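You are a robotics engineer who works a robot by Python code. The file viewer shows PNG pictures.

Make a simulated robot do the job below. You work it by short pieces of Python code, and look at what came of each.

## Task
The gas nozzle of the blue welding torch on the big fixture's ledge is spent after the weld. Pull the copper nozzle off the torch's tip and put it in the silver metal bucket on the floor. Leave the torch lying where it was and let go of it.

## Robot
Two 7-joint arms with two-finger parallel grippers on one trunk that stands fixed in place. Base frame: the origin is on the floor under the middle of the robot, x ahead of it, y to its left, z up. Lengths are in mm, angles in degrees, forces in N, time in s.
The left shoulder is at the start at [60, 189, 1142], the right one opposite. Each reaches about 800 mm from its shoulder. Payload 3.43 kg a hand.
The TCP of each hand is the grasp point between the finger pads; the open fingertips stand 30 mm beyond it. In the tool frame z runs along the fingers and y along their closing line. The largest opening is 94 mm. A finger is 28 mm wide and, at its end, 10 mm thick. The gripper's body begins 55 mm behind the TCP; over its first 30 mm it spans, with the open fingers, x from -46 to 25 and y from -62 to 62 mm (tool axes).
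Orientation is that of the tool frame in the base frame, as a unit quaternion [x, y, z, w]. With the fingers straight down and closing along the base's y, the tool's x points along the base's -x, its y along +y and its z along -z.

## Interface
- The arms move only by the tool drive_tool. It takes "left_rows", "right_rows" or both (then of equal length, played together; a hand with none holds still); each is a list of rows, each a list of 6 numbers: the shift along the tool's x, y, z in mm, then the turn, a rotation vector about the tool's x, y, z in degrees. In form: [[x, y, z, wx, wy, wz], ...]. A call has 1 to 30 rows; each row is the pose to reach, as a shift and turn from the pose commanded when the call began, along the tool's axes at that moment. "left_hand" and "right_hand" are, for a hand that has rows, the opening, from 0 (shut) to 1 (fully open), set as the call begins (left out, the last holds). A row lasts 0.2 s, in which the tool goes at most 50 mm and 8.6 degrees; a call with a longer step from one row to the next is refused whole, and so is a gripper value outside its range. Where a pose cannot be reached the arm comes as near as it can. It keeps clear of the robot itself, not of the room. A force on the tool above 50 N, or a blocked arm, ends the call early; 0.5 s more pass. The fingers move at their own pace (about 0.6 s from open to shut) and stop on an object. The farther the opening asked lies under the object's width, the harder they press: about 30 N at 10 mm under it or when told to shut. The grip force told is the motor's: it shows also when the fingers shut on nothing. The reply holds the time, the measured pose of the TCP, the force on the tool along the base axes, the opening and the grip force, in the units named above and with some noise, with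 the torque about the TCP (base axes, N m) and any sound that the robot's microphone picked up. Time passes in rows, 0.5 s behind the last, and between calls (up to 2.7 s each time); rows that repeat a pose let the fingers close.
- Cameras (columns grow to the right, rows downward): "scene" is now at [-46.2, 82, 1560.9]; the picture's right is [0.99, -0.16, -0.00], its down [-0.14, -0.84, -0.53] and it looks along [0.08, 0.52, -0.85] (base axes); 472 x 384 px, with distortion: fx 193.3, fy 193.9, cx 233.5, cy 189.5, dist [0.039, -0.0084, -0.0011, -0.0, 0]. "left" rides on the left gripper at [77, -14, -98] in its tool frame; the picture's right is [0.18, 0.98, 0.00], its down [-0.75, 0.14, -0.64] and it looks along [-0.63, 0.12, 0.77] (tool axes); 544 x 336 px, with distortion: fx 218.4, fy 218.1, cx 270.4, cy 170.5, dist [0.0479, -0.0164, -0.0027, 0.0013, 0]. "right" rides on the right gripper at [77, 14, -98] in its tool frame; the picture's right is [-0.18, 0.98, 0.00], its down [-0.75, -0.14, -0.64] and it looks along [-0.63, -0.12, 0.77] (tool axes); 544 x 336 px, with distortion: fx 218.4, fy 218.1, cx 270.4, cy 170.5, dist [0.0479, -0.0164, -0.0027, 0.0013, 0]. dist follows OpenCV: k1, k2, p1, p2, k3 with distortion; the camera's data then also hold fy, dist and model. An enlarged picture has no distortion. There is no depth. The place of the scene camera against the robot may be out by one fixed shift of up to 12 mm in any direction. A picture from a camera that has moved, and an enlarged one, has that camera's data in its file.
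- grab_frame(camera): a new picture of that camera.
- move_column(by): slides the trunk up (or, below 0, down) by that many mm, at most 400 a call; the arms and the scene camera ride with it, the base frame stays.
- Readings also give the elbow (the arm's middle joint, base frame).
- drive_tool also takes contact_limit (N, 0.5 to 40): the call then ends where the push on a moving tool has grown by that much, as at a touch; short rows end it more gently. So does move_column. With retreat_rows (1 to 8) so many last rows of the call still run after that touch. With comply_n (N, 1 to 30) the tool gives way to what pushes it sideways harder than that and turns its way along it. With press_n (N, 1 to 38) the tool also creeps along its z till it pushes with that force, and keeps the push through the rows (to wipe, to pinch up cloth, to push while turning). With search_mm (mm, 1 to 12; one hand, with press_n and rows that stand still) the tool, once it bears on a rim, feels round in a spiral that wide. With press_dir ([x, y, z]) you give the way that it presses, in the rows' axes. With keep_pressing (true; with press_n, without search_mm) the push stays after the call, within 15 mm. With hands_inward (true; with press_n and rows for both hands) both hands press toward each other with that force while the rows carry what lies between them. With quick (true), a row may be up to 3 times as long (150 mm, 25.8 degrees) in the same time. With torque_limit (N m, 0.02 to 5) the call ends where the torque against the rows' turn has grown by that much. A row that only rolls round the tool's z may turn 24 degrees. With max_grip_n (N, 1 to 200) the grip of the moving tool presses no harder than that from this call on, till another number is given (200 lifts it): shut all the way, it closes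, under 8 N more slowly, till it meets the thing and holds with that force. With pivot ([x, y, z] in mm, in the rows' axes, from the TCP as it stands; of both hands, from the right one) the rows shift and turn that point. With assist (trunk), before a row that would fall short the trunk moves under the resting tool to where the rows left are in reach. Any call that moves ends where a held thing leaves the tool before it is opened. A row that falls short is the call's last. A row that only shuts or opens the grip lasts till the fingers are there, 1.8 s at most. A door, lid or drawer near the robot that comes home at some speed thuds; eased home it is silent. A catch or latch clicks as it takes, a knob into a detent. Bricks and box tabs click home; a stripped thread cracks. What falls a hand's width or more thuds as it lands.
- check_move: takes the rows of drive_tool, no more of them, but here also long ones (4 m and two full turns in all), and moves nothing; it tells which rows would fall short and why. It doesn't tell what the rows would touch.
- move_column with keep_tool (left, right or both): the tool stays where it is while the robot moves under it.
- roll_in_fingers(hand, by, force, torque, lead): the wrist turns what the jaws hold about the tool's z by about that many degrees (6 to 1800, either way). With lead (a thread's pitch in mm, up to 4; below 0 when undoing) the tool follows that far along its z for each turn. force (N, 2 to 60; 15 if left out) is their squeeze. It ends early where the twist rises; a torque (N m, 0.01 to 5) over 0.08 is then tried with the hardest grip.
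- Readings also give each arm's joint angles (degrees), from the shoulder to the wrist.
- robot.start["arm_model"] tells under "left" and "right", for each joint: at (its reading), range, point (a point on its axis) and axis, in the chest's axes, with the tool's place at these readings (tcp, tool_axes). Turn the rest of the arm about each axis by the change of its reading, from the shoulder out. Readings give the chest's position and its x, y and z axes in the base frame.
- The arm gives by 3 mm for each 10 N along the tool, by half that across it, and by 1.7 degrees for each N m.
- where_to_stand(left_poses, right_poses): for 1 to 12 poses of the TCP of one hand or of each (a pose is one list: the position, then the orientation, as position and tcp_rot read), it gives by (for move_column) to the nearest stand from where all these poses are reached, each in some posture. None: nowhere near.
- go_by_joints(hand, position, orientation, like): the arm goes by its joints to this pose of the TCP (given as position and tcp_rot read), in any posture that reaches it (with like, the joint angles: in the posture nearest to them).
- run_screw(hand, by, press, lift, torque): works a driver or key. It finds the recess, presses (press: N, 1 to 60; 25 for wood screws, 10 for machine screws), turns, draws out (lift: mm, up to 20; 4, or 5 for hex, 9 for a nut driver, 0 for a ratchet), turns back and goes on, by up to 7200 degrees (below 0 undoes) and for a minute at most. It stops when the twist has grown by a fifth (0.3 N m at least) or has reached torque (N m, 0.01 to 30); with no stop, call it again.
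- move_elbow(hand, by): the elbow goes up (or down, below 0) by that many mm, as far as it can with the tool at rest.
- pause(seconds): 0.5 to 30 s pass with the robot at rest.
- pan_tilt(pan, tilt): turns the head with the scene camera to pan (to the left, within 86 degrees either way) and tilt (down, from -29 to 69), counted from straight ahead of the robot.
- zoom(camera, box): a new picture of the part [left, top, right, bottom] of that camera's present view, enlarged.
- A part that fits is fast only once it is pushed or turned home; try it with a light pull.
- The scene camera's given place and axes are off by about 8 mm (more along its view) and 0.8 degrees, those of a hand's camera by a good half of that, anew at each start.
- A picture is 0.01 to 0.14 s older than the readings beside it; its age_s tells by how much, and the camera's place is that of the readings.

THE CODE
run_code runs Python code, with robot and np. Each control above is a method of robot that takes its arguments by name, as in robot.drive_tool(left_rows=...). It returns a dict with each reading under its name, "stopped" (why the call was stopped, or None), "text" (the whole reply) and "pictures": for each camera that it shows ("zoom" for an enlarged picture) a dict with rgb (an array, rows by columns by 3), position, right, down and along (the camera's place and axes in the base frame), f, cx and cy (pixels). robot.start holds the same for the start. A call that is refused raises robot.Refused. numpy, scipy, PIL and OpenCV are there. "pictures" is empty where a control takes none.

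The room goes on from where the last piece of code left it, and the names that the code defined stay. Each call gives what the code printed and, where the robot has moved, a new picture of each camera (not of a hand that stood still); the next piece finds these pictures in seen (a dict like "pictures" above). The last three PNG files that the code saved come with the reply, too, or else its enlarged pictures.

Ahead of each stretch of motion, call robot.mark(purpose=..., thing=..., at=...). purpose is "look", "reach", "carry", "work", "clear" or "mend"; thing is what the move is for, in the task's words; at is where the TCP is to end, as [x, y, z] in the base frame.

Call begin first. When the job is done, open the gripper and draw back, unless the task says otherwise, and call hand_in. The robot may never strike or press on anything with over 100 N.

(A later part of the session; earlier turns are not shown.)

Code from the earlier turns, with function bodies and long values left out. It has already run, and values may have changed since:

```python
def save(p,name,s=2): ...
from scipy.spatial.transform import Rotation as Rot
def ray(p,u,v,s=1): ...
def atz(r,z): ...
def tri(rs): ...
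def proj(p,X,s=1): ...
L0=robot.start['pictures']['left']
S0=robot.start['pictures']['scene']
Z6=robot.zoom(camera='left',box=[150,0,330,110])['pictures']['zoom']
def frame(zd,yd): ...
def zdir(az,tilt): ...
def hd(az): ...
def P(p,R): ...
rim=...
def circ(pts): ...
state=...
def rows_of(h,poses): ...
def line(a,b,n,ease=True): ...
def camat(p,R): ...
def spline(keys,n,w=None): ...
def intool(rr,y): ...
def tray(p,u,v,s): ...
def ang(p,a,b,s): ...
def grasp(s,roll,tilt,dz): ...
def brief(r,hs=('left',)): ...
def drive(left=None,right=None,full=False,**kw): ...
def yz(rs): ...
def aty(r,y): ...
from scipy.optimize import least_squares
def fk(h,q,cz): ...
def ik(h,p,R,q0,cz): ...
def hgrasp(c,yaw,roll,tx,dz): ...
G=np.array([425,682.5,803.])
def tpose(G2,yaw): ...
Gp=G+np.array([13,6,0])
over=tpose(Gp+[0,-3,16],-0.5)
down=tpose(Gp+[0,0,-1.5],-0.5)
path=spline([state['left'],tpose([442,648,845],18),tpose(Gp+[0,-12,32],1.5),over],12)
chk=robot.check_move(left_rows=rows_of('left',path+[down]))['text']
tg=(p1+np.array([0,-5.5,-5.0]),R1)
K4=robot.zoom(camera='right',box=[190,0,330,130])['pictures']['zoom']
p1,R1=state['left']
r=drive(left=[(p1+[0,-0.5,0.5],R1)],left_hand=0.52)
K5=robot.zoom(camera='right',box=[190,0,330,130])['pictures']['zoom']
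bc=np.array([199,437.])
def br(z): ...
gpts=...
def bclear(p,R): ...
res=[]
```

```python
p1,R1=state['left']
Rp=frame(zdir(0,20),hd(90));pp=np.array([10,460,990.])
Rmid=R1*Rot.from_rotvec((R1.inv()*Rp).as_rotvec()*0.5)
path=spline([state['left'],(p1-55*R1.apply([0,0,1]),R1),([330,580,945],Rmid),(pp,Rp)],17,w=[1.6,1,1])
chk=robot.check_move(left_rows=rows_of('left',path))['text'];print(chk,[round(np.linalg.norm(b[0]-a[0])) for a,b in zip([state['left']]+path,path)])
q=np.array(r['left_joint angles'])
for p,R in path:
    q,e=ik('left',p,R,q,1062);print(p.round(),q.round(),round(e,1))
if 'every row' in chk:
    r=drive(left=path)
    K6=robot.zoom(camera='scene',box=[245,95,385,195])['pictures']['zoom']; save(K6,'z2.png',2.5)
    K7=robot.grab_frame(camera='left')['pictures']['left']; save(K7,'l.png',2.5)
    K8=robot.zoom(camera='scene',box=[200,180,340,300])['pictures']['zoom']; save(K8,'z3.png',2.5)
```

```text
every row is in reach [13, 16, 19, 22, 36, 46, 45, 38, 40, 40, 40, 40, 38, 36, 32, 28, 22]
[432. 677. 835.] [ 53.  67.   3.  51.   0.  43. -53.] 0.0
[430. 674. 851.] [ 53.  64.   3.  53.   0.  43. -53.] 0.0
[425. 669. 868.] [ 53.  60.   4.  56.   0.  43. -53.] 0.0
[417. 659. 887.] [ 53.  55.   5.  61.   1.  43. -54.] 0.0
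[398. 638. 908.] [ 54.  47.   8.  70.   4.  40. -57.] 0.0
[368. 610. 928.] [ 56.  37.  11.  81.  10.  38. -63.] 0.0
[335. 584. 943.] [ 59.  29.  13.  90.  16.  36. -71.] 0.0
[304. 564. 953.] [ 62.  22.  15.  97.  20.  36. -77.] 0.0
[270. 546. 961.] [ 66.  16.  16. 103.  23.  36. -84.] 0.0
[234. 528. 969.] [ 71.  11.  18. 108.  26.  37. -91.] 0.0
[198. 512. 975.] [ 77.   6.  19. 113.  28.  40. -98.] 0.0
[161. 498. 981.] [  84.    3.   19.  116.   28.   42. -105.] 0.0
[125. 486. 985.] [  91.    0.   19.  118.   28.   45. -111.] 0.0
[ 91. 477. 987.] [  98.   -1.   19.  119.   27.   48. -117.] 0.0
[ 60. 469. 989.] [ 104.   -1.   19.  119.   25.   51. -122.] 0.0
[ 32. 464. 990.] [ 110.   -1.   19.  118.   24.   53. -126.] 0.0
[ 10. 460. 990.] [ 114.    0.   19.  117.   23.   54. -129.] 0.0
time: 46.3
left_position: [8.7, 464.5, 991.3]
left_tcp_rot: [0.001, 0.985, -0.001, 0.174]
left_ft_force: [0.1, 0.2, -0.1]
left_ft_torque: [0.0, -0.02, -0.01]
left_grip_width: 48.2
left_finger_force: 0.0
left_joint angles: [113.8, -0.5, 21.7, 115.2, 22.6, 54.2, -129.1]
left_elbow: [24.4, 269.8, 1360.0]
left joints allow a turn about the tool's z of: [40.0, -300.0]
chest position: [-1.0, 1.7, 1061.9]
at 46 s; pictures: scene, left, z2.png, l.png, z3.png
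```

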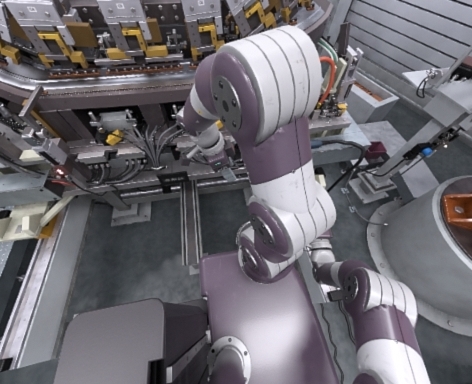

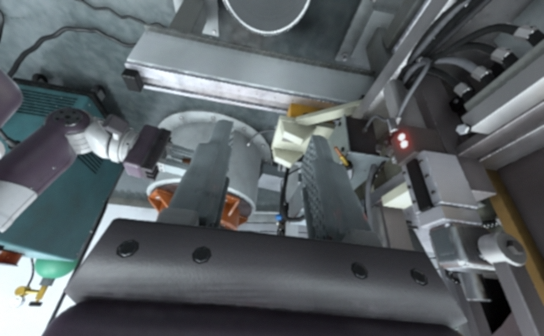

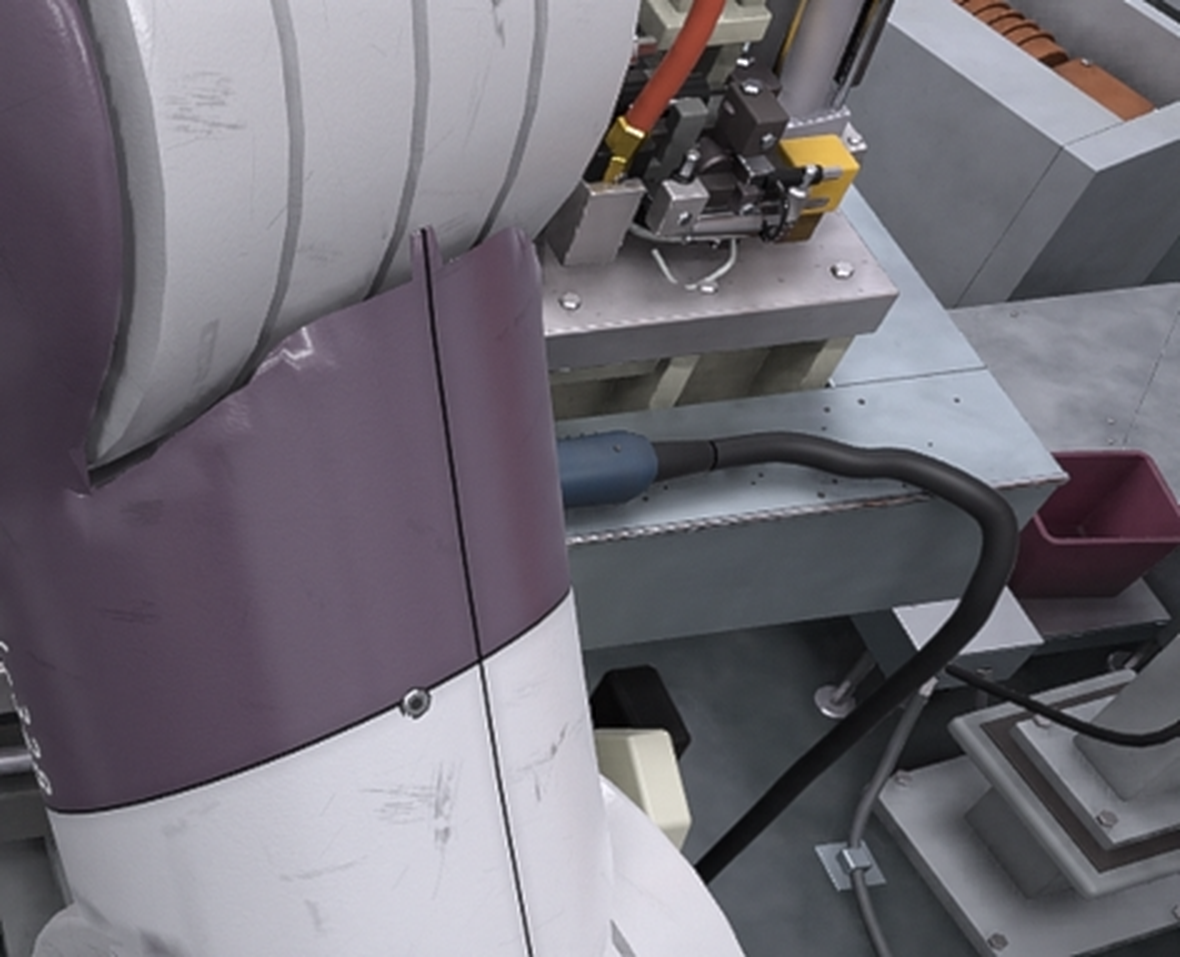

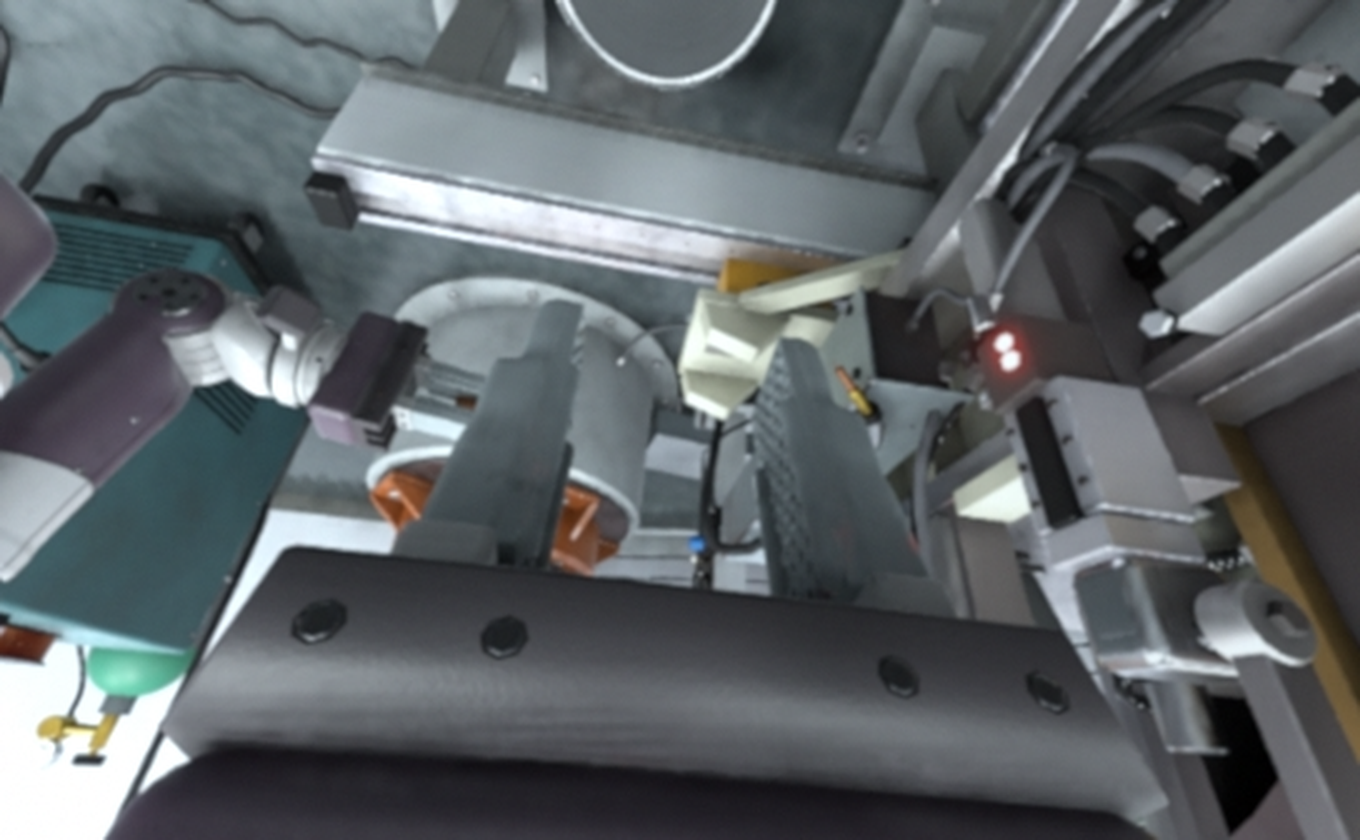

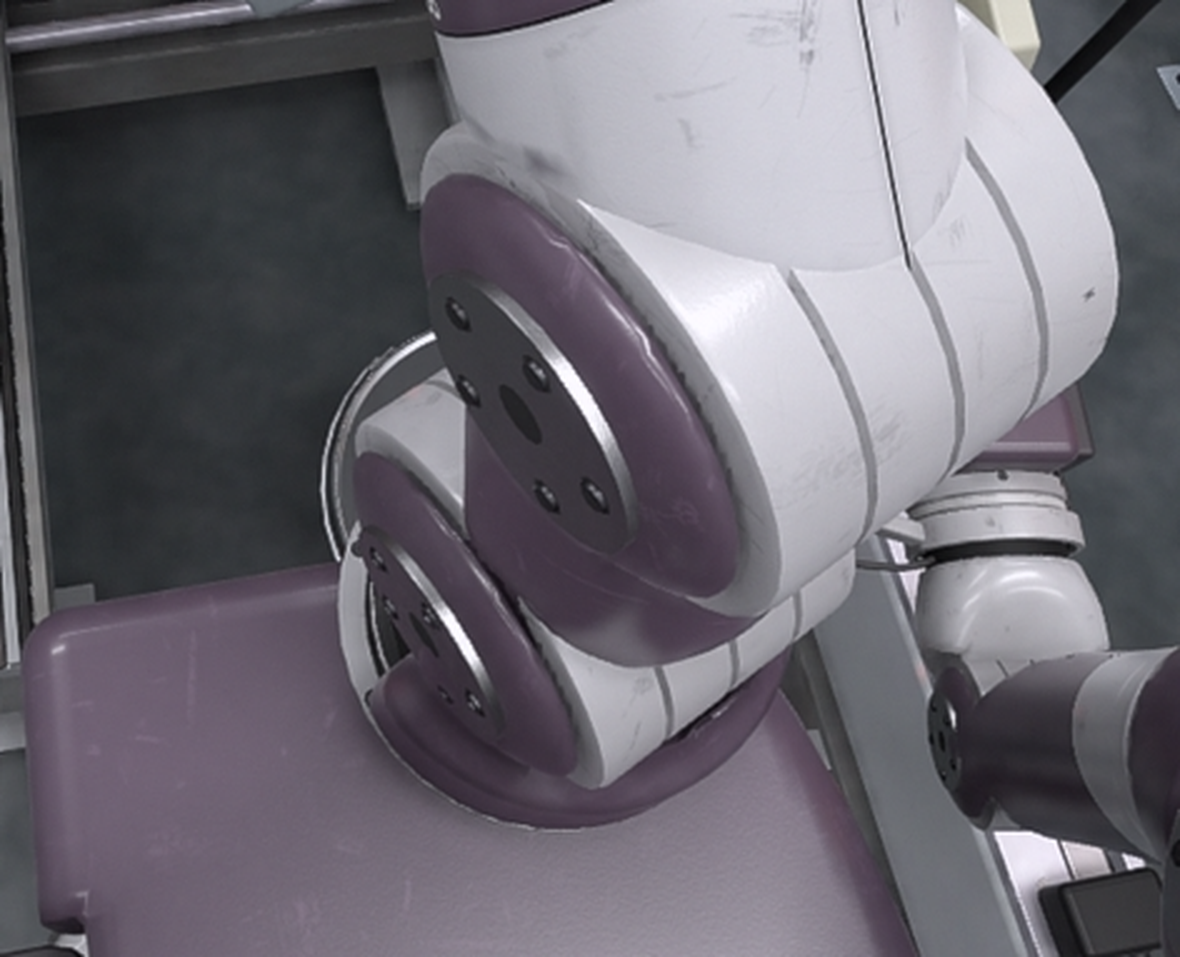

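```python
rimrays=[ray(Z6,u,v,2) for u,v in rim]+[ray(K7,u,v,2.5) for u,v in ((563,5),(585,40),(620,68),(672,83),(720,68),(750,42),(770,5))]
srays=[ray(K8,u,v,2.5) for u,v in ((433,338),(385,368),(350,415),(335,470),(343,535))]
def fitrim(rs,x0=(200,437,280,131)):
    f=lambda x:[np.linalg.norm(atz(q_,x[2])[:2]-x[:2])-x[3] for q_ in rs]
    s=least_squares(f,x0);return s.x,np.round(s.fun,1)
print(fitrim(rimrays));print(fitrim(rimrays+srays))
print('rail corner',tri([ray(L0,205,208,2.5),ray(K7,313,157,2.5)]),tri([ray(L0,298,148,2.5),ray(K7,365,63,2.5)]))
print('cream strut',tri([ray(L0,690,328,2.5),ray(K7,742,298,2.5)]),tri([ray(L0,860,250,2.5),ray(K7,900,253,2.5)]))
print('foot bolt',tri([ray(L0,850,121,2.5),ray(K7,863,141,2.5)]))
qr=np.array(r['right_joint angles']);cz=r['chest position'][2]
for p,t,yy in (([238,452,772],25,90),([232,450,772],24,90),([242,452,772],26,90),([238,455,755],27,90),([236,445,800],21,90)):
    R=frame(zdir(76,t),hd(yy));q1,e=ik('right',np.array(p),R,np.array([-74,80,5,40,0,25,75.]),cz)
    rp=[fk('right',qr+(q1-qr)*s,cz)[:2] for s in np.linspace(0,1,13)[1:]]
    print(p,t,q1.round(),round(e,1),robot.check_move(right_rows=rows_of('right',rp))['text'])
```

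```text
(array([203.285, 433.756, 241.517, 139.429]), array([-0.2, -0.2,  1. , -0.8,  0.3,  0.4, -1.1,  1. , -0.6,  0.4, -0.2,
       -0.6,  0.4,  0.6, -1.7, -0.1,  0.1,  1.4, -0.3]))
(array([194.967, 432.462, 237.253, 145.883]), array([-8. , -6.1, -2.5, -1.4,  2. ,  3.3,  2. ,  3.2, -0.7, -2.8, -6.4,
       -9.6, -0.9,  1.9,  1.7,  4.1,  2.6,  1.6, -3. , -4.7,  0.9,  5.6,
        8.5,  8.7]))
rail corner (array([395.209,  51.779, 464.314]), [0.16702710710842303, 0.16702710710827473]) (array([374.356,  62.941, 289.87 ]), [1.868095292906962, 1.8680952929069312])
cream strut (array([364.913, 578.62 , 596.724]), [0.3823992434804749, 0.38239924348049803]) (array([254.545, 708.585, 611.389]), [0.8521294332530678, 0.8521294332529966])
foot bolt (array([169.32 , 650.198, 584.58 ]), [17.886496498635115, 17.88649649863478])
[238, 452, 772] 25 [-74.  87.  -2.  31.   1.  39.  72.] 0.0 right hand would fall short: row 10, 11, 12 (row 10: the arm would meet the other arm; short by 5.0 mm and 2.0 degrees; the last pose is in reach with the trunk moved by -100.0 mm; with assist the robot looks for a place from which the rows are in reach)
[232, 450, 772] 24 [-75.  87.  -2.  32.   1.  40.  73.] 0.0 right hand would fall short: row 10, 11, 12 (row 10: the arm would meet the other arm; short by 10.0 mm and 3.0 degrees; the last pose is in reach with the trunk moved by -100.0 mm; with assist the robot looks for a place from which the rows are in reach)
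[242, 452, 772] 26 [-74.  86.  -1.  33.   2.  37.  71.] 0.0 right hand would fall short: row 12 (row 12: the arm would meet the other arm; short by 20.0 mm and 5.0 degrees; the last pose is in reach with the trunk moved by -100.0 mm; with assist the robot looks for a place from which the rows are in reach)
[238, 455, 755] 27 [-74.  89.  -2.  31.   1.  35.  72.] 0.0 right hand would fall short: row 10, 11, 12 (row 10: the arm would meet the other arm; short by 5.0 mm and 2.0 degrees; the last pose is in reach with the trunk moved by -100.0 mm; with assist the robot looks for a place from which the rows are in reach)
[236, 445, 800] 21 [-74.  85.  -4.  31.   1.  47.  73.] 0.0 right hand would fall short: row 10, 11, 12 (row 10: the arm would meet the other arm; short by 6.0 mm and 2.0 degrees; the last pose is in reach with the trunk moved by -100.0 mm; with assist the robot looks for a place from which the rows are in reach)
at 46 s; pictures: scene
```

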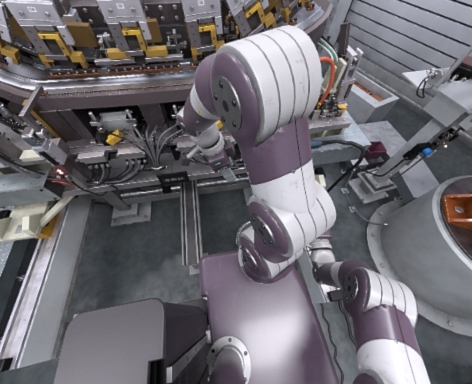

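```python
bc=np.array([203,434.])
def bclear(p,R):
    W=p+R.apply(gpts);rad=np.linalg.norm(W[:,:2]-bc,axis=1);b=100+(135-100)*W[:,2]/245
    return np.where(W[:,2]<250,b-rad,np.hypot(W[:,2]-250,np.maximum(0,135-rad))).min()
cands=[]
for azw in (71.5,72.5,73.2):
  for dist in (560,575):
    for zt_ in (115,135):
      best=None
      for t in (20,25,30,35):
        for azt in (75,90,105):
          for yy in (60,80,100,120,140):
            R=frame(zdir(azt,t),hd(yy));w=np.array([60.6,-188.7,0])+dist*hd(azw);p=w+205*zdir(azt,t);p[2]=zt_
            c=bclear(p,R)
            if best is None or c>best[0]: best=(c,p,R,t,azt,yy)
      c,p,R,t,azt,yy=best;ph_=p+[0,0,632]
      q1,e=ik('right',ph_,R,np.array([-74,80,5,40,0,25,75.]),cz)
      rp=[fk('right',qr+(q1-qr)*s,cz)[:2] for s in np.linspace(0,1,13)[1:]]
      txt=robot.check_move(right_rows=rows_of('right',rp))['text']
      cands.append((p,R,q1));print(len(cands)-1,azw,dist,round(c),p.round(),t,azt,yy,q1.round(),round(e,1),txt[:130])
```

```text
0 71.5 560 13 [212. 441. 115.] 30 105 60 [-72.  83.   5.  37.  30.  33.  83.] 0.0 right hand would fall short: row 12 (row 12: the arm would meet the other arm; short by 13.0 mm and 3.0 degrees; another posture o
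1 71.5 560 23 [208. 456. 135.] 35 105 60 [-72.  80.   8.  36.  38.  31.  79.] 0.0 every row is in reach
2 71.5 575 21 [217. 456. 115.] 30 105 60 [-72.  93.  -4.  27.  25.  40.  90.] 0.0 every row is in reach
3 71.5 575 30 [213. 470. 135.] 35 105 80 [-72.  89.   0.  27.  32.  37.  65.] 0.0 every row is in reach
4 72.5 560 18 [202. 444. 115.] 30 105 60 [-73.  83.   5.  37.  30.  33.  85.] 0.0 right hand would fall short: row 11 (row 11: the arm would meet the other arm; short by 6.0 mm and 1.0 degrees; the last pose is i
5 72.5 560 28 [199. 459. 135.] 35 105 80 [-73.  79.  11.  33.  36.  31.  60.] 0.0 every row is in reach
6 72.5 575 26 [207. 459. 115.] 30 105 80 [-73.  93.  -3.  27.  25.  40.  70.] 0.0 every row is in reach
7 72.5 575 34 [207. 459. 135.] 30 105 60 [-73.  88.  -1.  31.  25.  39.  90.] 0.0 right hand would fall short: row 11 (row 11: the arm would meet the other arm; short by 6.0 mm and 1.0 degrees; the last pose is i
8 73.2 560 22 [196. 446. 115.] 30 105 80 [-73.  82.   7.  35.  29.  33.  65.] 0.0 right hand would fall short: row 12 (row 12: the arm would meet the other arm; short by 11.0 mm and 2.0 degrees; the last pose is 
9 73.2 560 29 [222. 465. 135.] 35 90 60 [-73.  81.   6.  38.  24.  24.  89.] 0.0 right hand would fall short: row 11, 12 (row 11: the arm would meet the other arm; short by 19.0 mm and 4.0 degrees; the last pose
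10 73.2 575 29 [227. 464. 115.] 30 90 60 [-73.  93.  -4.  28.  15.  35.  97.] 0.0 right hand would fall short: row 11, 12 (row 11: the arm would meet the other arm; short by 17.0 mm and 4.0 degrees; the last pose
11 73.2 575 38 [200. 461. 135.] 30 105 60 [-73.  88.  -1.  32.  25.  39.  91.] 0.0 right hand would fall short: row 11, 12 (row 11: the arm would meet the other arm; short by 21.0 mm and 5.0 degrees; the last pose
at 46 s; pictures: scene
```

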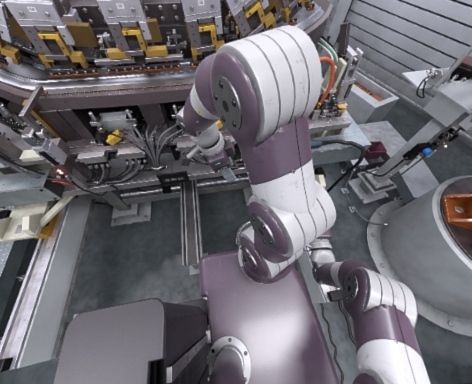

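```python
for h in (100,300,500): print('centre rail',h,atz(ray(S0,605,770,3),h),atz(ray(S0,592,570,3),h))
Rb=frame(zdir(103,33),hd(75));pb=np.array([60.6,-188.7,0])+575*hd(71.7)+205*zdir(103,33);pb[2]=122
print(pb,bclear(pb,Rb))
q1,e=ik('right',pb+[0,0,630],Rb,cands[3][2],cz)
ss=np.linspace(0,1,16)[1:];ss=0.5*ss+0.5*(3*ss**2-2*ss**3)
rp=[fk('right',qr+(q1-qr)*s,cz)[:2] for s in ss]
steps=[(round(np.linalg.norm(b[0]-a[0])),round(float(np.degrees((a[1].inv()*b[1]).magnitude())),1)) for a,b in zip([state['right']]+rp,rp)]
print(q1,steps,[p.round().tolist() for p,_ in rp])
chk=robot.check_move(right_rows=rows_of('right',rp))['text'];print(chk)
if 'every row' in chk and max(s[1] for s in steps)<8.6:
    robot.mark(purpose='carry',thing='copper nozzle',at=[float(x) for x in pb])
    r=drive(right=rp)
    if r['stopped'] is None:
        r=robot.move_column(by=-400);print(r['text'])
        Q1=robot.grab_frame(camera='left')['pictures']['left']; save(Q1,'l.png',2.5)
        Q2=robot.grab_frame(camera='right')['pictures']['right']; save(Q2,'r.png',2.5)
        Q3=robot.grab_frame(camera='scene')['pictures']['scene']; save(Q3,'s.png',2.5)
```

```text
centre rail 100 [-224.98   446.124  100.   ] [-221.131 1022.716  100.   ]
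centre rail 300 [-200.505  396.275  300.   ] [-197.183  893.931  300.   ]
centre rail 500 [-176.029  346.426  500.   ] [-173.234  765.145  500.   ]
[216.03  466.009 122.   ] 23.04091527547455
[-71.701  93.13   -2.494  25.71   27.379  37.971  73.152] [(16, 3.5), (19, 4.4), (21, 5.0), (21, 5.4), (19, 5.7), (16, 5.9), (14, 5.9), (14, 6.0), (16, 6.1), (19, 6.1), (22, 6.1), (24, 5.9), (24, 5.4), (22, 4.8), (18, 3.8)] [[312.0, 350.0, 811.0], [322.0, 362.0, 801.0], [334.0, 375.0, 791.0], [345.0, 389.0, 779.0], [354.0, 401.0, 768.0], [359.0, 412.0, 758.0], [359.0, 423.0, 749.0], [353.0, 432.0, 741.0], [341.0, 440.0, 735.0], [323.0, 448.0, 733.0], [302.0, 455.0, 733.0], [278.0, 460.0, 735.0], [255.0, 463.0, 740.0], [233.0, 465.0, 746.0], [216.0, 466.0, 752.0]]
every row is in reach
time: 50.4
left_position: [8.4, 464.5, 991.3]
left_tcp_rot: [0.001, 0.985, -0.001, 0.174]
left_ft_force: [-0.8, 0.8, -1.0]
left_ft_torque: [0.02, 0.03, -0.03]
left_grip_width: 48.2
left_finger_force: 0.1
left_joint angles: [113.9, -0.2, 21.3, 115.7, 22.7, 54.0, -129.2]
left_elbow: [25.1, 267.3, 1356.5]
right_position: [217.1, 466.8, 753.0]
right_tcp_rot: [0.163, 0.945, 0.262, -0.107]
right_ft_force: [0.2, -0.1, 0.7]
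right_ft_torque: [0.0, 0.02, -0.01]
right_grip_width: 19.5
right_finger_force: 30.1
right_joint angles: [-71.5, 93.1, 0.3, 21.7, 26.7, 38.8, 73.9]
right_elbow: [161.7, 107.4, 1008.3]
right joints allow a turn about the tool's z of: [30.0, 0.0]
chest position: [-1.2, 2.9, 1063.8]
time: 51.7
left_position: [7.7, 464.9, 966.2]
left_tcp_rot: [0.001, 0.985, -0.002, 0.174]
left_ft_force: [0.9, 0.4, -0.4]
left_ft_torque: [-0.04, 0.0, -0.01]
left_grip_width: 48.2
left_finger_force: 0.0
left_joint angles: [113.9, 0.2, 21.1, 116.0, 22.9, 53.5, -129.5]
left_elbow: [21.4, 273.5, 1338.6]
right_position: [217.3, 465.2, 729.7]
right_tcp_rot: [0.163, 0.945, 0.262, -0.107]
right_ft_force: [1.0, -0.6, 0.5]
right_ft_torque: [0.02, -0.03, 0.03]
right_grip_width: 19.5
right_finger_force: 30.8
right_joint angles: [-71.5, 94.2, -0.6, 21.4, 26.6, 38.9, 73.9]
right_elbow: [161.5, 111.5, 985.5]
trunk travel left (down, up): [-613.0, 377.0]
chest position: [-1.1, 1.4, 1041.2]
chest axes: [[1.0, 0.0, 0.0004], [0.0, 1.0, -0.0022], [-0.0004, 0.0022, 1.0]]
head pan, tilt: [80.7, 58.2]
stops so far: 1
stopped: the arm was blocked (arm near the robot's body); the commanded pose is now the measured one
at 52 s; pictures: scene, right, left, l.png, r.png, s.png
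```

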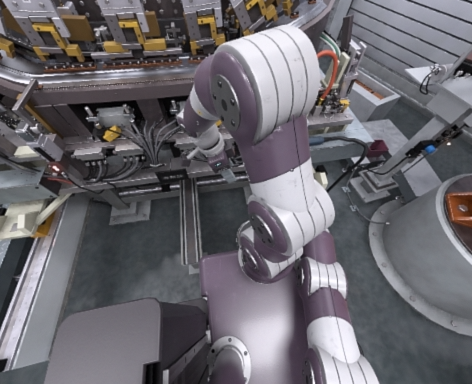

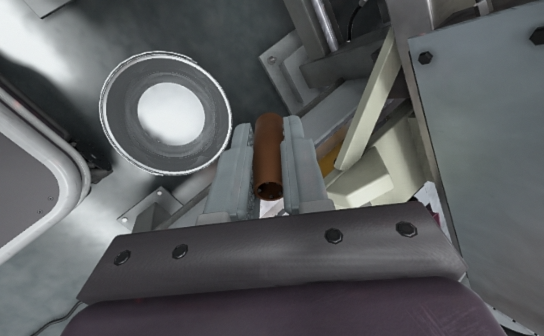

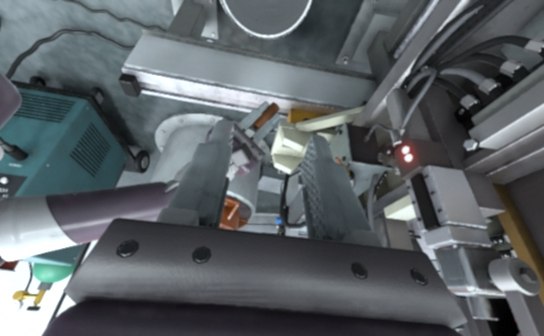

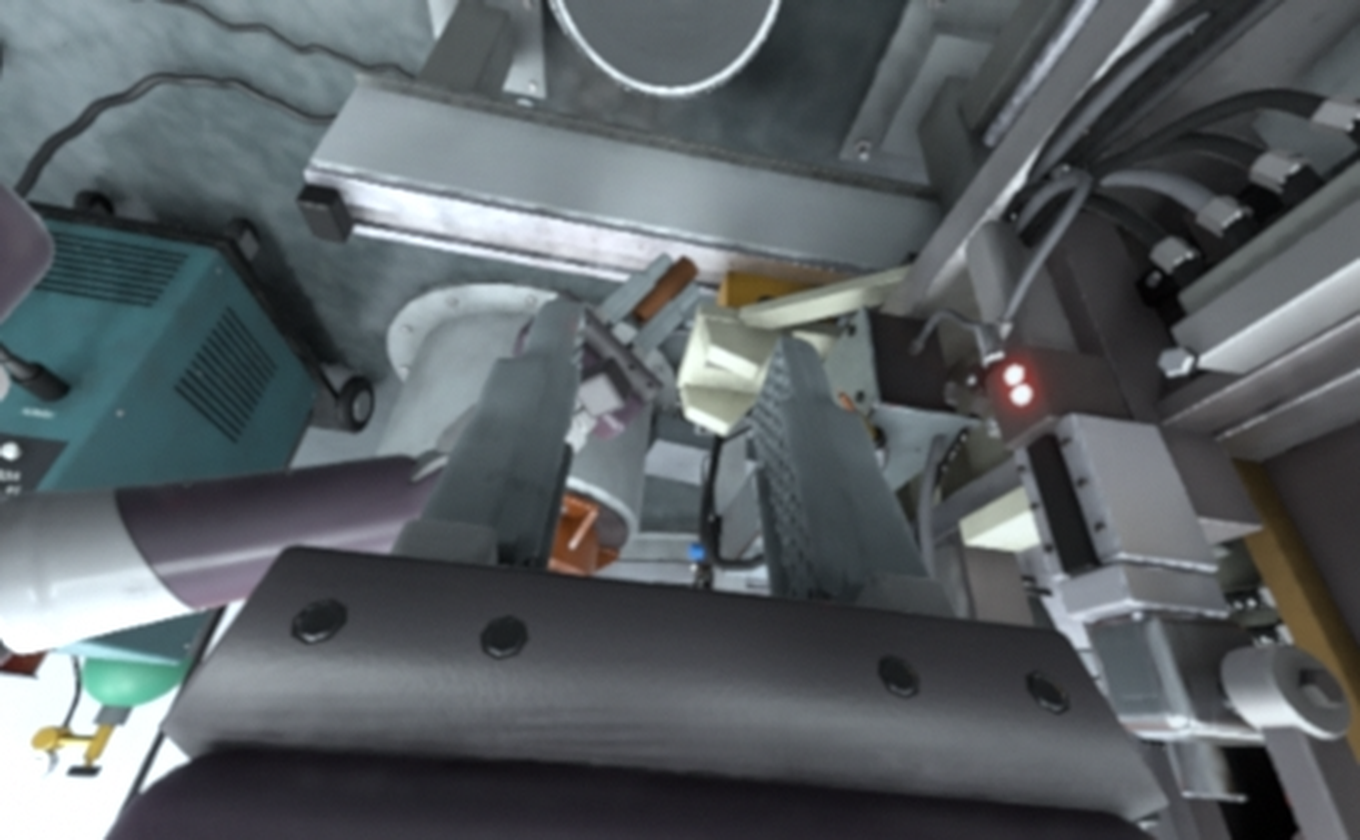

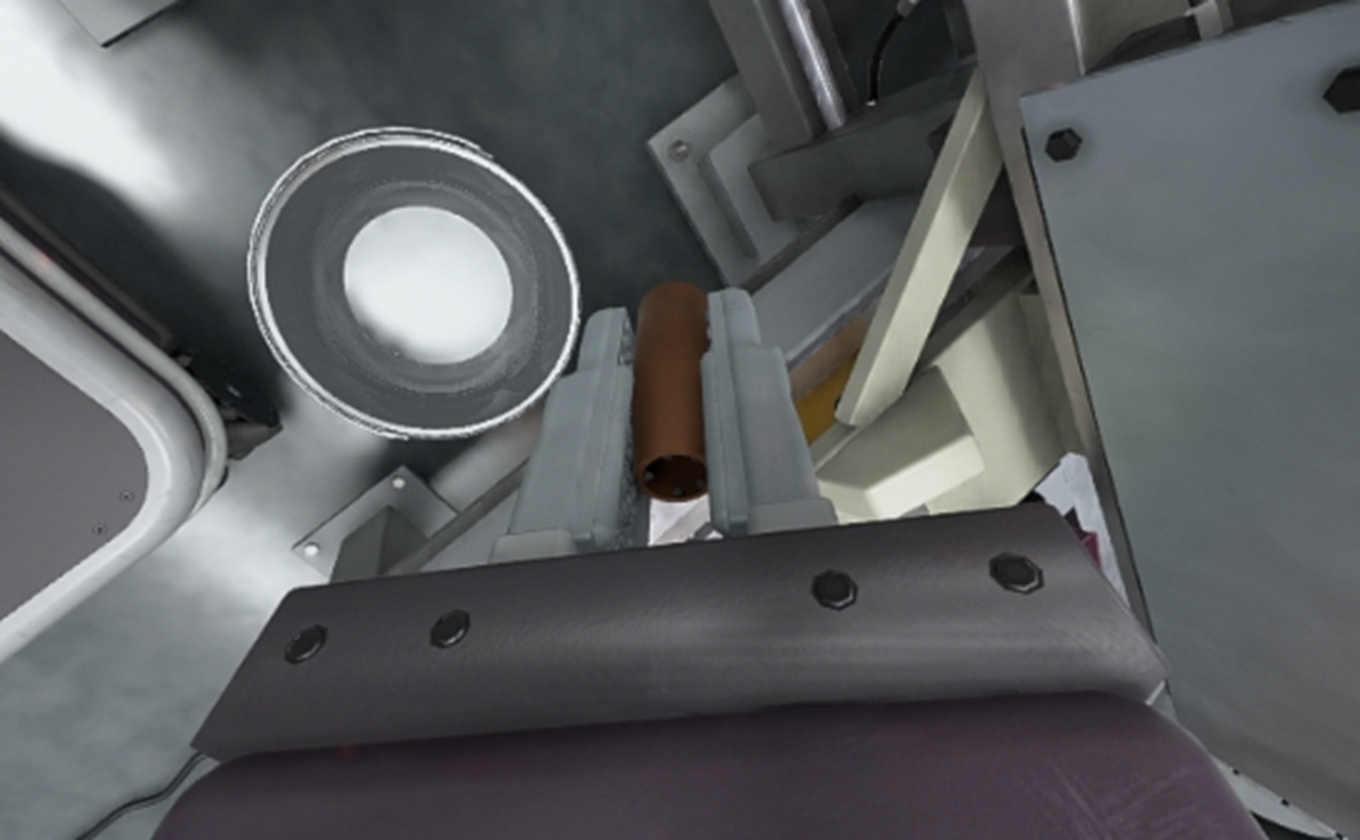

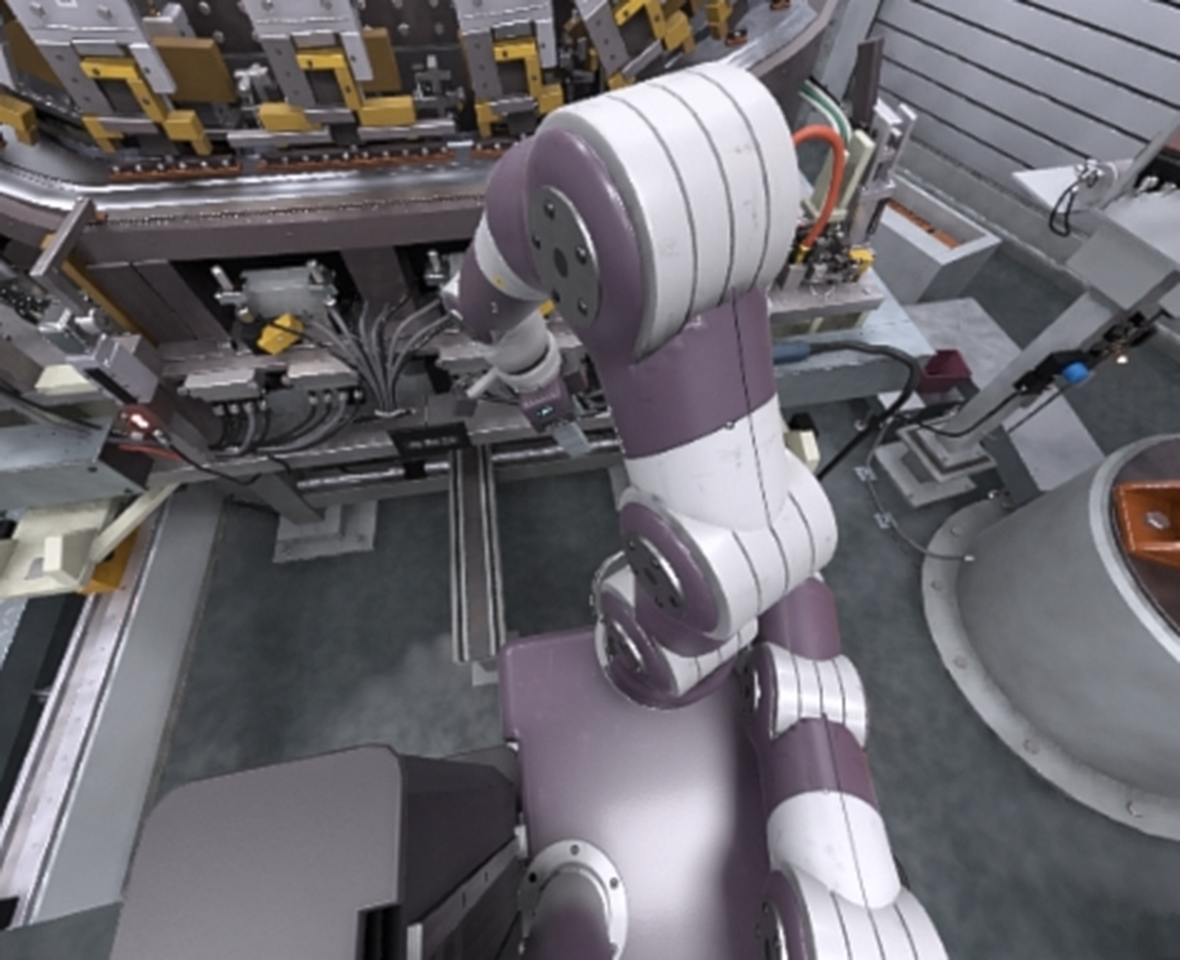

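```python
for h in('left','right'): state[h]=(np.array(r[h+'_position'],float),Rot.from_quat(r[h+'_tcp_rot']))
rr=[ray(Q2,u,v,2.5) for u,v in ((385,140),(450,148),(510,180),(555,228),(576,300),(562,360),(520,410),(440,435),(370,422),(305,378),(266,315),(260,255),(280,195),(325,156))]
print(fitrim(rimrays+rr));print(circ(np.array([atz(x,242) for x in rr])))
print('bottom',circ(np.array([atz(ray(Q2,u,v,2.5),8) for u,v in ((420,206),(480,230),(513,290),(490,342),(440,364),(380,340),(344,275),(370,222))])))
cz=r['chest position'][2];qr=np.array(r['right_joint angles']);p1,R1=state['right']
for d in ([0,0,-10],[0,0,-20],[-10,0,0],[-20,0,0],[-10,0,30],[-20,0,30],[10,0,-20],[20,0,-30],[20,0,-50],[12,0,35]):
    q,e=ik('right',p1+d,R1,qr,cz)
    print(d,q.round(1),round(bclear(p1+d-[0,0,610],R1)),robot.check_move(right_rows=rows_of('right',[(p1+d,R1)]))['text'][:150])
```

```text
(array([193.805, 433.826, 265.497, 135.164]), array([ -3.1,  -1.7,   1.3,   2. ,   5.2,   6.7,   6. ,   7.9,   5.1,
         4.1,   1.4,  -1.3,   0.5,   1. ,  -1. ,   0.8,   1. ,   2.2,
         0.4,   0.5,  -1.9,  -4.8,  -5.1,  -7.9, -10.2,  -8.2,  -5.4,
        -3.3,  -1.2,   1. ,   1.7,   3.6,   2.8]))
(array([189.446, 431.026]), np.float64(137.1668591672711))
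bottom (array([188.045, 433.535]), np.float64(100.88463846108407))
[0, 0, -10] [-71.7  96.8  -2.7  20.4  25.9  39.5  74.9] 14 right hand would fall short: row 1 (row 1: the arm would meet the robot's body; short by 10.0 mm and 0.0 degrees; the last pose is in reach with the t
[0, 0, -20] [-71.7 105.1 -12.2  19.6  24.9  41.2  76.2] 10 right hand would fall short: row 1 (row 1: the arm would meet the robot's body; short by 20.0 mm and 0.0 degrees; the last pose is in reach with the t
[-10, 0, 0] [-72.6  89.    3.7  25.1  27.3  36.1  73.7] 23 right hand would fall short: row 1 (row 1: the arm would meet the other arm; short by 5.0 mm and 0.0 degrees; the last pose is in reach with the trunk
[-20, 0, 0] [-73.6  86.7   5.6  27.2  27.8  34.2  73.6] 25 right hand would fall short: row 1 (row 1: the arm would meet the other arm; short by 15.0 mm and 0.0 degrees; the last pose is in reach with the trun
[-10, 0, 30] [-72.6  81.7   6.3  30.6  27.8  35.4  73.1] 37 right hand would fall short: row 1 (row 1: the arm would meet the other arm; short by 28.0 mm and 0.0 degrees; the last pose is in reach with the trun
[-20, 0, 30] [-73.6  80.    7.5  32.5  28.1  33.8  73.3] 34 right hand would fall short: row 1 (row 1: the arm would meet the other arm; short by 33.0 mm and 0.0 degrees; the last pose is in reach with the trun
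[10, 0, -20] [-70.8 105.2 -12.3  19.6  25.5  41.   75. ] 4 right hand would fall short: row 1 (row 1: the arm would meet the robot's body; short by 22.0 mm and 0.0 degrees; the last pose is in reach with the t
[20, 0, -30] [-69.9 106.2 -12.3  19.6  26.6  39.4  73.2] -3 right hand would fall short: row 1 (row 1: the arm would meet the robot's body; short by 36.0 mm and 0.0 degrees; the last pose is in reach with the t
[20, 0, -50] [-70.  108.3 -12.3  19.6  27.7  36.7  71.8] -19 right hand would fall short: row 1 (row 1: the arm would meet the robot's body; short by 54.0 mm and 0.0 degrees; the last pose is in reach with the t
[12, 0, 35] [-70.5  85.7   2.7  26.5  26.7  39.6  73.2] 26 every row is in reach
at 52 s; pictures: scene
```

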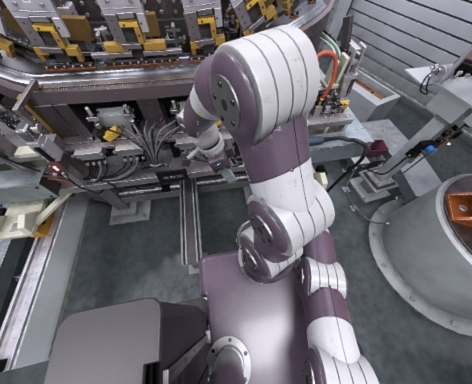

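```python
bc=np.array([192,433.])
w1=p1-205*R1.apply([0,0,1]);print(w1)
w2=w1+np.array([13,-2,28])
out=[]
for t in (14,18,22,26,30):
  for azt in (110,120,130,140):
    for yy in (20,35,50,65,80):
        R=frame(zdir(azt,t),hd(yy));p=w2+205*zdir(azt,t)
        out.append((round(bclear(p-[0,0,610],R)),t,azt,yy,p,R))
sel=[]
for t in (14,18,22,26,30):
    c,_,azt,yy,p,R=max([o_ for o_ in out if o_[1]==t],key=lambda x:x[0])
    q,e=ik('right',p,R,qr,cz);sel.append((p,R))
    print(c,t,azt,yy,(p-[0,0,610]).round(),q.round(),round(e,1),robot.check_move(right_rows=rows_of('right',line(state['right'],(p,R),6)+[(p+[-8,0,-12],R)]))['text'][:160])
```

```text
[241.255 356.503 901.852]
-3 14 140 35 [216. 386. 121.] [-70.  90. -12.  42.  16.  55. 116.] 2.8 right hand would fall short: row 1, 2, 3, 4, 5, 6, 7 (row 1: the arm would meet the other arm; short by 4.0 mm and 2.0 degrees; no clear posture reaches the las
3 18 130 35 [214. 403. 125.] [-70.  88.  -4.  33.  19.  55. 115.] 0.0 right hand would fall short: row 2, 3, 4, 5, 6, 7 (row 2: the arm would meet the other arm; short by 10.0 mm and 6.0 degrees; another posture of the arm reaches
9 22 130 35 [205. 413. 130.] [-70.  87.  -2.  31.  24.  54. 113.] 0.0 every row is in reach
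15 26 120 50 [209. 432. 136.] [-70.  87.  -0.  30.  26.  49.  97.] 0.0 every row is in reach
19 30 130 20 [188. 433. 142.] [-70.  88.  -2.  31.  33.  52. 120.] 0.0 every row is in reach
at 52 s; pictures: scene
```

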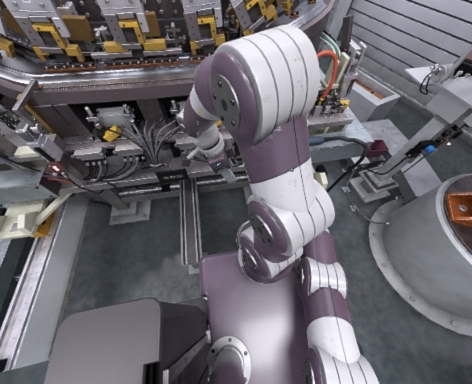

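```python
Rb=frame(zdir(115,30),hd(55));p2=w2+205*zdir(115,30);print(p2,bclear(p2-[0,0,610],Rb),bclear(p2+[-8,0,-622],Rb))
pth=line(state['right'],(p2,Rb),4)
chk=robot.check_move(right_rows=rows_of('right',pth+[(p2+[-8,0,-12],Rb)]))['text'];print(chk)
if 'every row' in chk:
    robot.mark(purpose='mend',thing='copper nozzle',at=[float(x) for x in p2])
    r=drive(right=pth)
    if r['stopped'] is None:
        robot.mark(purpose='carry',thing='copper nozzle',at=[float(x) for x in p2-[0,0,610]])
        r=robot.move_column(by=-400);print(r['text'])
        Q1=robot.grab_frame(camera='left')['pictures']['left']; save(Q1,'l.png',2.5)
        Q4=robot.grab_frame(camera='right')['pictures']['right']; save(Q4,'r.png',2.5)
```

```text
[210.937 447.4   752.316] 18.09968751756 21.269745318809058
every row is in reach
time: 53.1
left_position: [7.8, 465.3, 966.4]
left_tcp_rot: [0.001, 0.985, -0.002, 0.173]
left_ft_force: [-0.2, 0.2, 0.2]
left_ft_torque: [0.01, -0.01, -0.03]
left_grip_width: 48.2
left_finger_force: 0.1
left_joint angles: [113.9, 0.2, 21.0, 116.0, 22.8, 53.5, -129.5]
left_elbow: [21.4, 273.5, 1338.6]
right_position: [211.2, 449.0, 749.3]
right_tcp_rot: [0.318, 0.912, 0.184, -0.181]
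right_ft_force: [-0.4, -0.5, -0.4]
right_ft_torque: [-0.01, -0.01, -0.04]
right_grip_width: 19.5
right_finger_force: 29.6
right_joint angles: [-70.2, 88.7, -0.7, 27.9, 29.5, 45.8, 91.2]
right_elbow: [166.9, 113.6, 1017.0]
right joints allow a turn about the tool's z of: [80.0, -120.0]
chest position: [-0.9, 1.7, 1041.0]
stops so far: 1
time: 58.7
left_position: [9.4, 464.3, 567.0]
left_tcp_rot: [0.001, 0.985, -0.002, 0.173]
left_ft_force: [0.0, -0.2, -0.5]
left_ft_torque: [-0.01, -0.02, 0.06]
left_grip_width: 48.2
left_finger_force: 0.0
left_joint angles: [113.8, -0.4, 22.5, 115.1, 22.9, 53.6, -129.3]
left_elbow: [23.2, 272.1, 934.3]
right_position: [211.8, 448.1, 351.2]
right_tcp_rot: [0.317, 0.912, 0.185, -0.181]
right_ft_force: [0.3, -0.5, 0.1]
right_ft_torque: [0.0, 0.0, 0.02]
right_grip_width: 19.5
right_finger_force: 29.6
right_joint angles: [-70.3, 88.6, -0.5, 28.0, 29.6, 45.7, 91.1]
right_elbow: [167.1, 112.8, 618.6]
trunk travel left (down, up): [-213.0, 777.0]
chest position: [-0.3, 1.9, 643.4]
chest axes: [[1.0, 0.0, 0.0002], [0.0, 1.0, -0.0024], [-0.0002, 0.0024, 1.0]]
head pan, tilt: [80.7, 58.2]
stops so far: 1
at 59 s; pictures: scene, right, left, l.png, r.png
```

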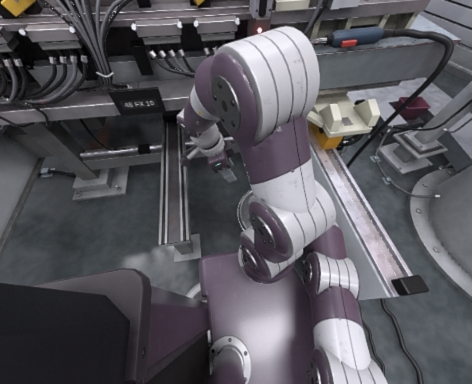

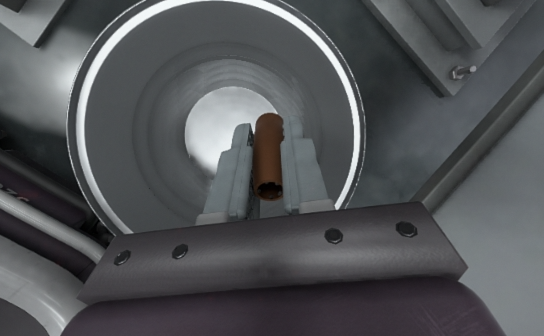

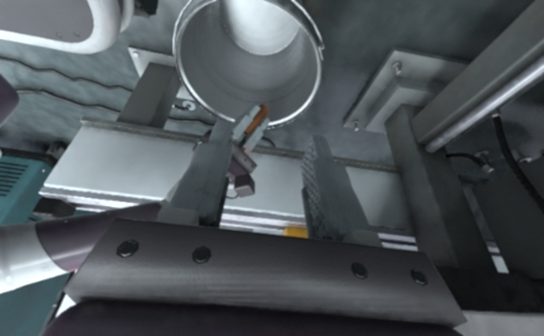

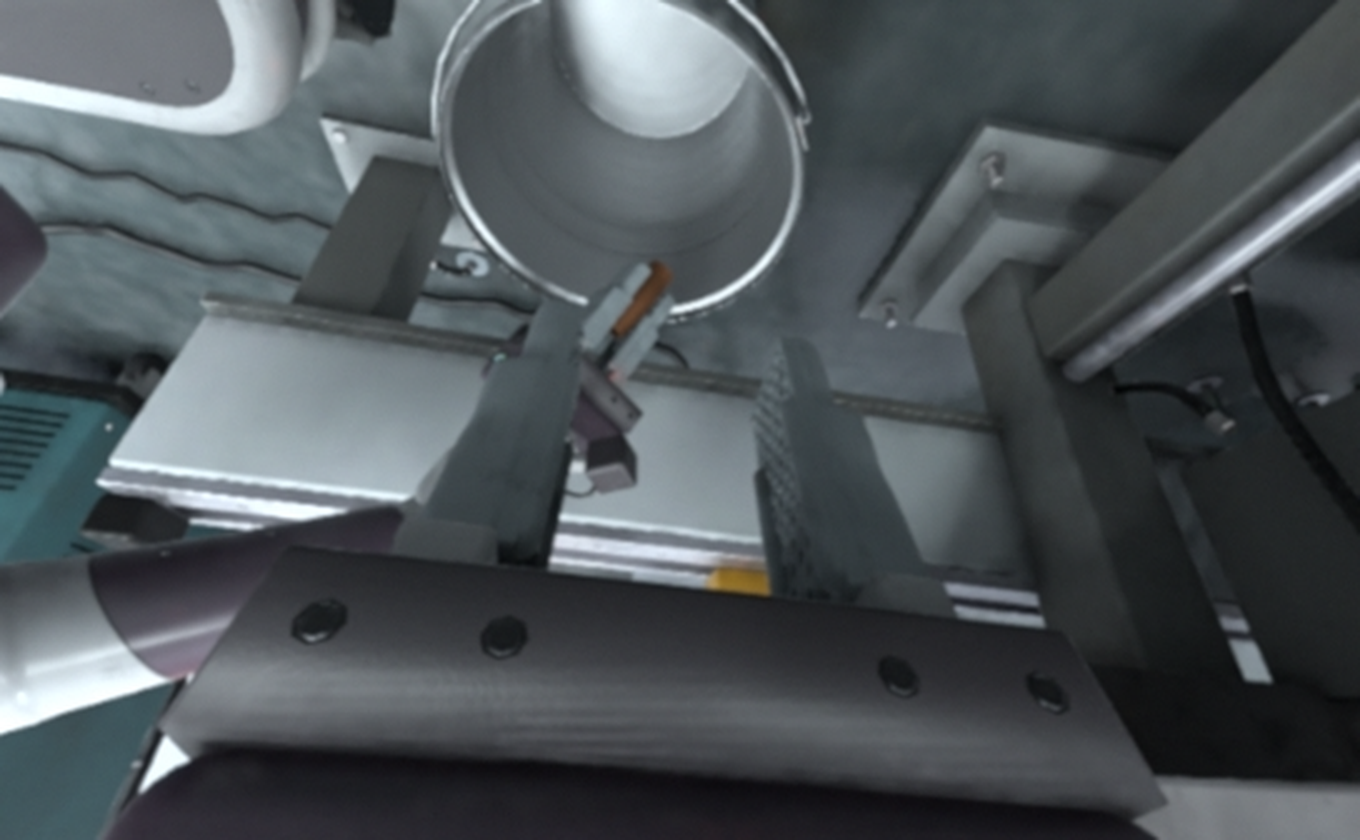

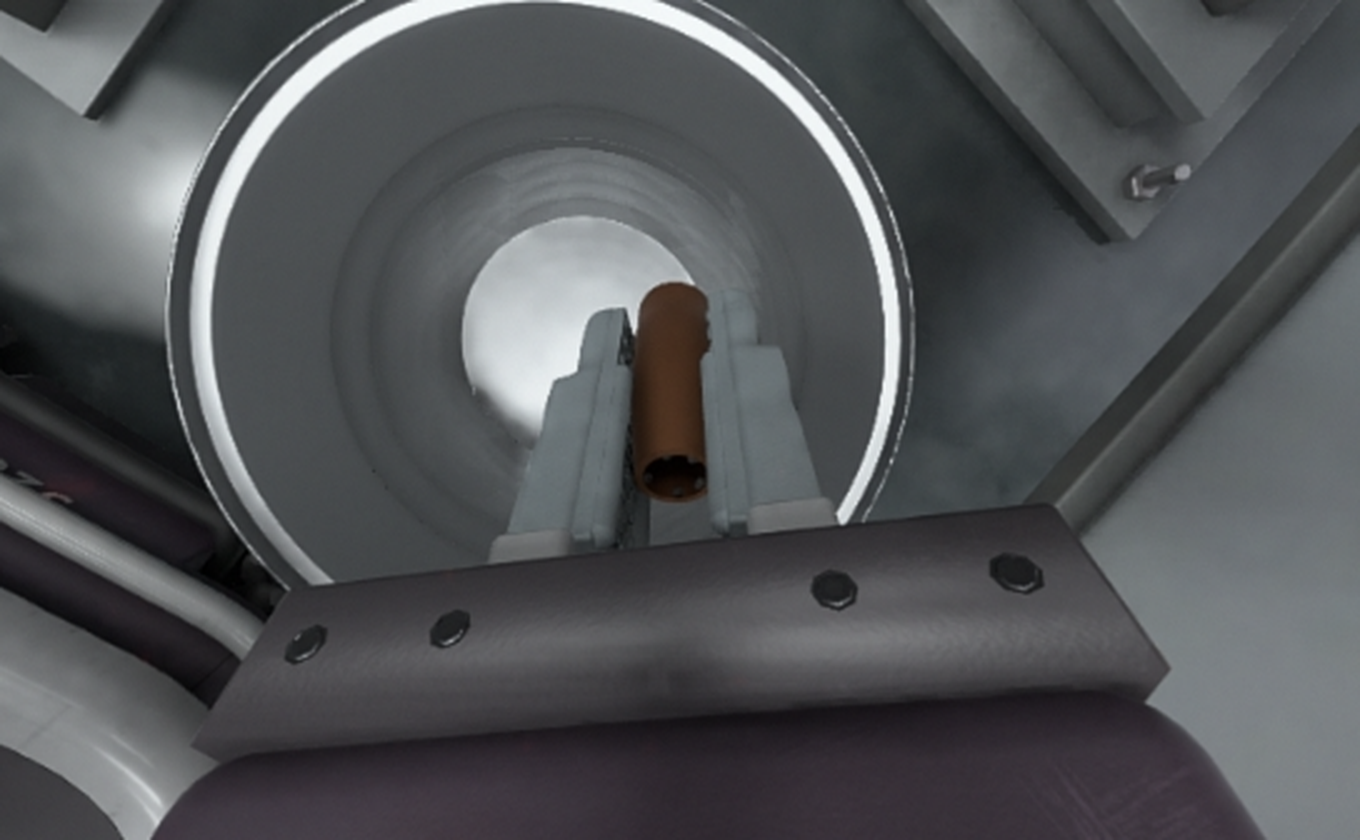

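```python
rr2=[ray(Q4,u,v,2.5) for u,v in ((315,578),(250,495),(210,400),(203,300),(225,195),(290,95),(400,18),(660,12),(760,85),(845,190),(888,300),(885,420),(850,512))]
f=fitrim(rr+rr2);print(f)
rl=[ray(Q1,u,v,2.5) for u,v in ((500,17),(455,70),(446,150),(480,230),(540,285),(700,305),(770,255),(798,180),(780,100),(720,28))]
print(fitrim(rl+rr2),fitrim(rl+rimrays)[0])
bc=f[0][:2];H=f[0][2]+3;RR=f[0][3]-4
p3=np.array(r['right_position']);R3=Rot.from_quat(r['right_tcp_rot'])
gp2=np.array([[x,y,z] for x in(-46,25) for y in(-54,54) for z in np.linspace(-55,-112,5)]+[[77+dx,14+dy,-98+dz] for dx in(-10,35) for dy in(-18,18) for dz in(-30,10)]+[[42*np.cos(a)-5,42*np.sin(a),z] for a in np.linspace(0,6.28,25) for z in np.linspace(-115,-245,14)])
def bclear2(p,R):
    W=p+R.apply(gp2);rad=np.linalg.norm(W[:,:2]-bc,axis=1);b=100+(RR-100)*W[:,2]/H
    c=np.where(W[:,2]<H,b-rad,np.hypot(W[:,2]-H,np.maximum(0,RR-rad)));return round(c.min()),gp2[c.argmin()].round()
for dz in (150,180,195,210): print(dz,bclear2(p3-[0,0,dz],R3))
print(bclear2(p3+[-8,0,-222],R3))
```

```text
(array([190.306, 430.544, 243.067, 136.954]), array([ 0.9,  0.3, -0.5,  1.4,  0.4, -1.6, -0.6, -0.5, -0.9, -1.1, -0.4,
       -0.3,  1.9,  1.8,  0.6, -0.3,  0. , -0.7, -0.2, -0.4, -0.3,  0.7,
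       -3.4, -2.9,  0.7,  2.3,  3.2]))
(array([193.488, 431.208, 256.324, 132.034]), array([-0.6,  0. , -0.2,  1.8,  5.3,  6.5,  5. ,  4.4,  2.6,  1.9, -2.1,
       -1.9, -0.7, -0.7,  0.2,  0.2,  0.2, -0.2, -5.1, -6.1, -3.9, -3.5,
       -3.2])) [202.298 433.807 247.993 138.036]
150 (29, array([-46.,  54., -69.]))
180 (22, array([-46.,  54., -98.]))
195 (18, array([ -46.,   54., -112.]))
210 (16, array([ -46.,   54., -112.]))
(17, array([ -46.,  -11., -175.]))
at 59 s; pictures: none, as the robot has not moved
```

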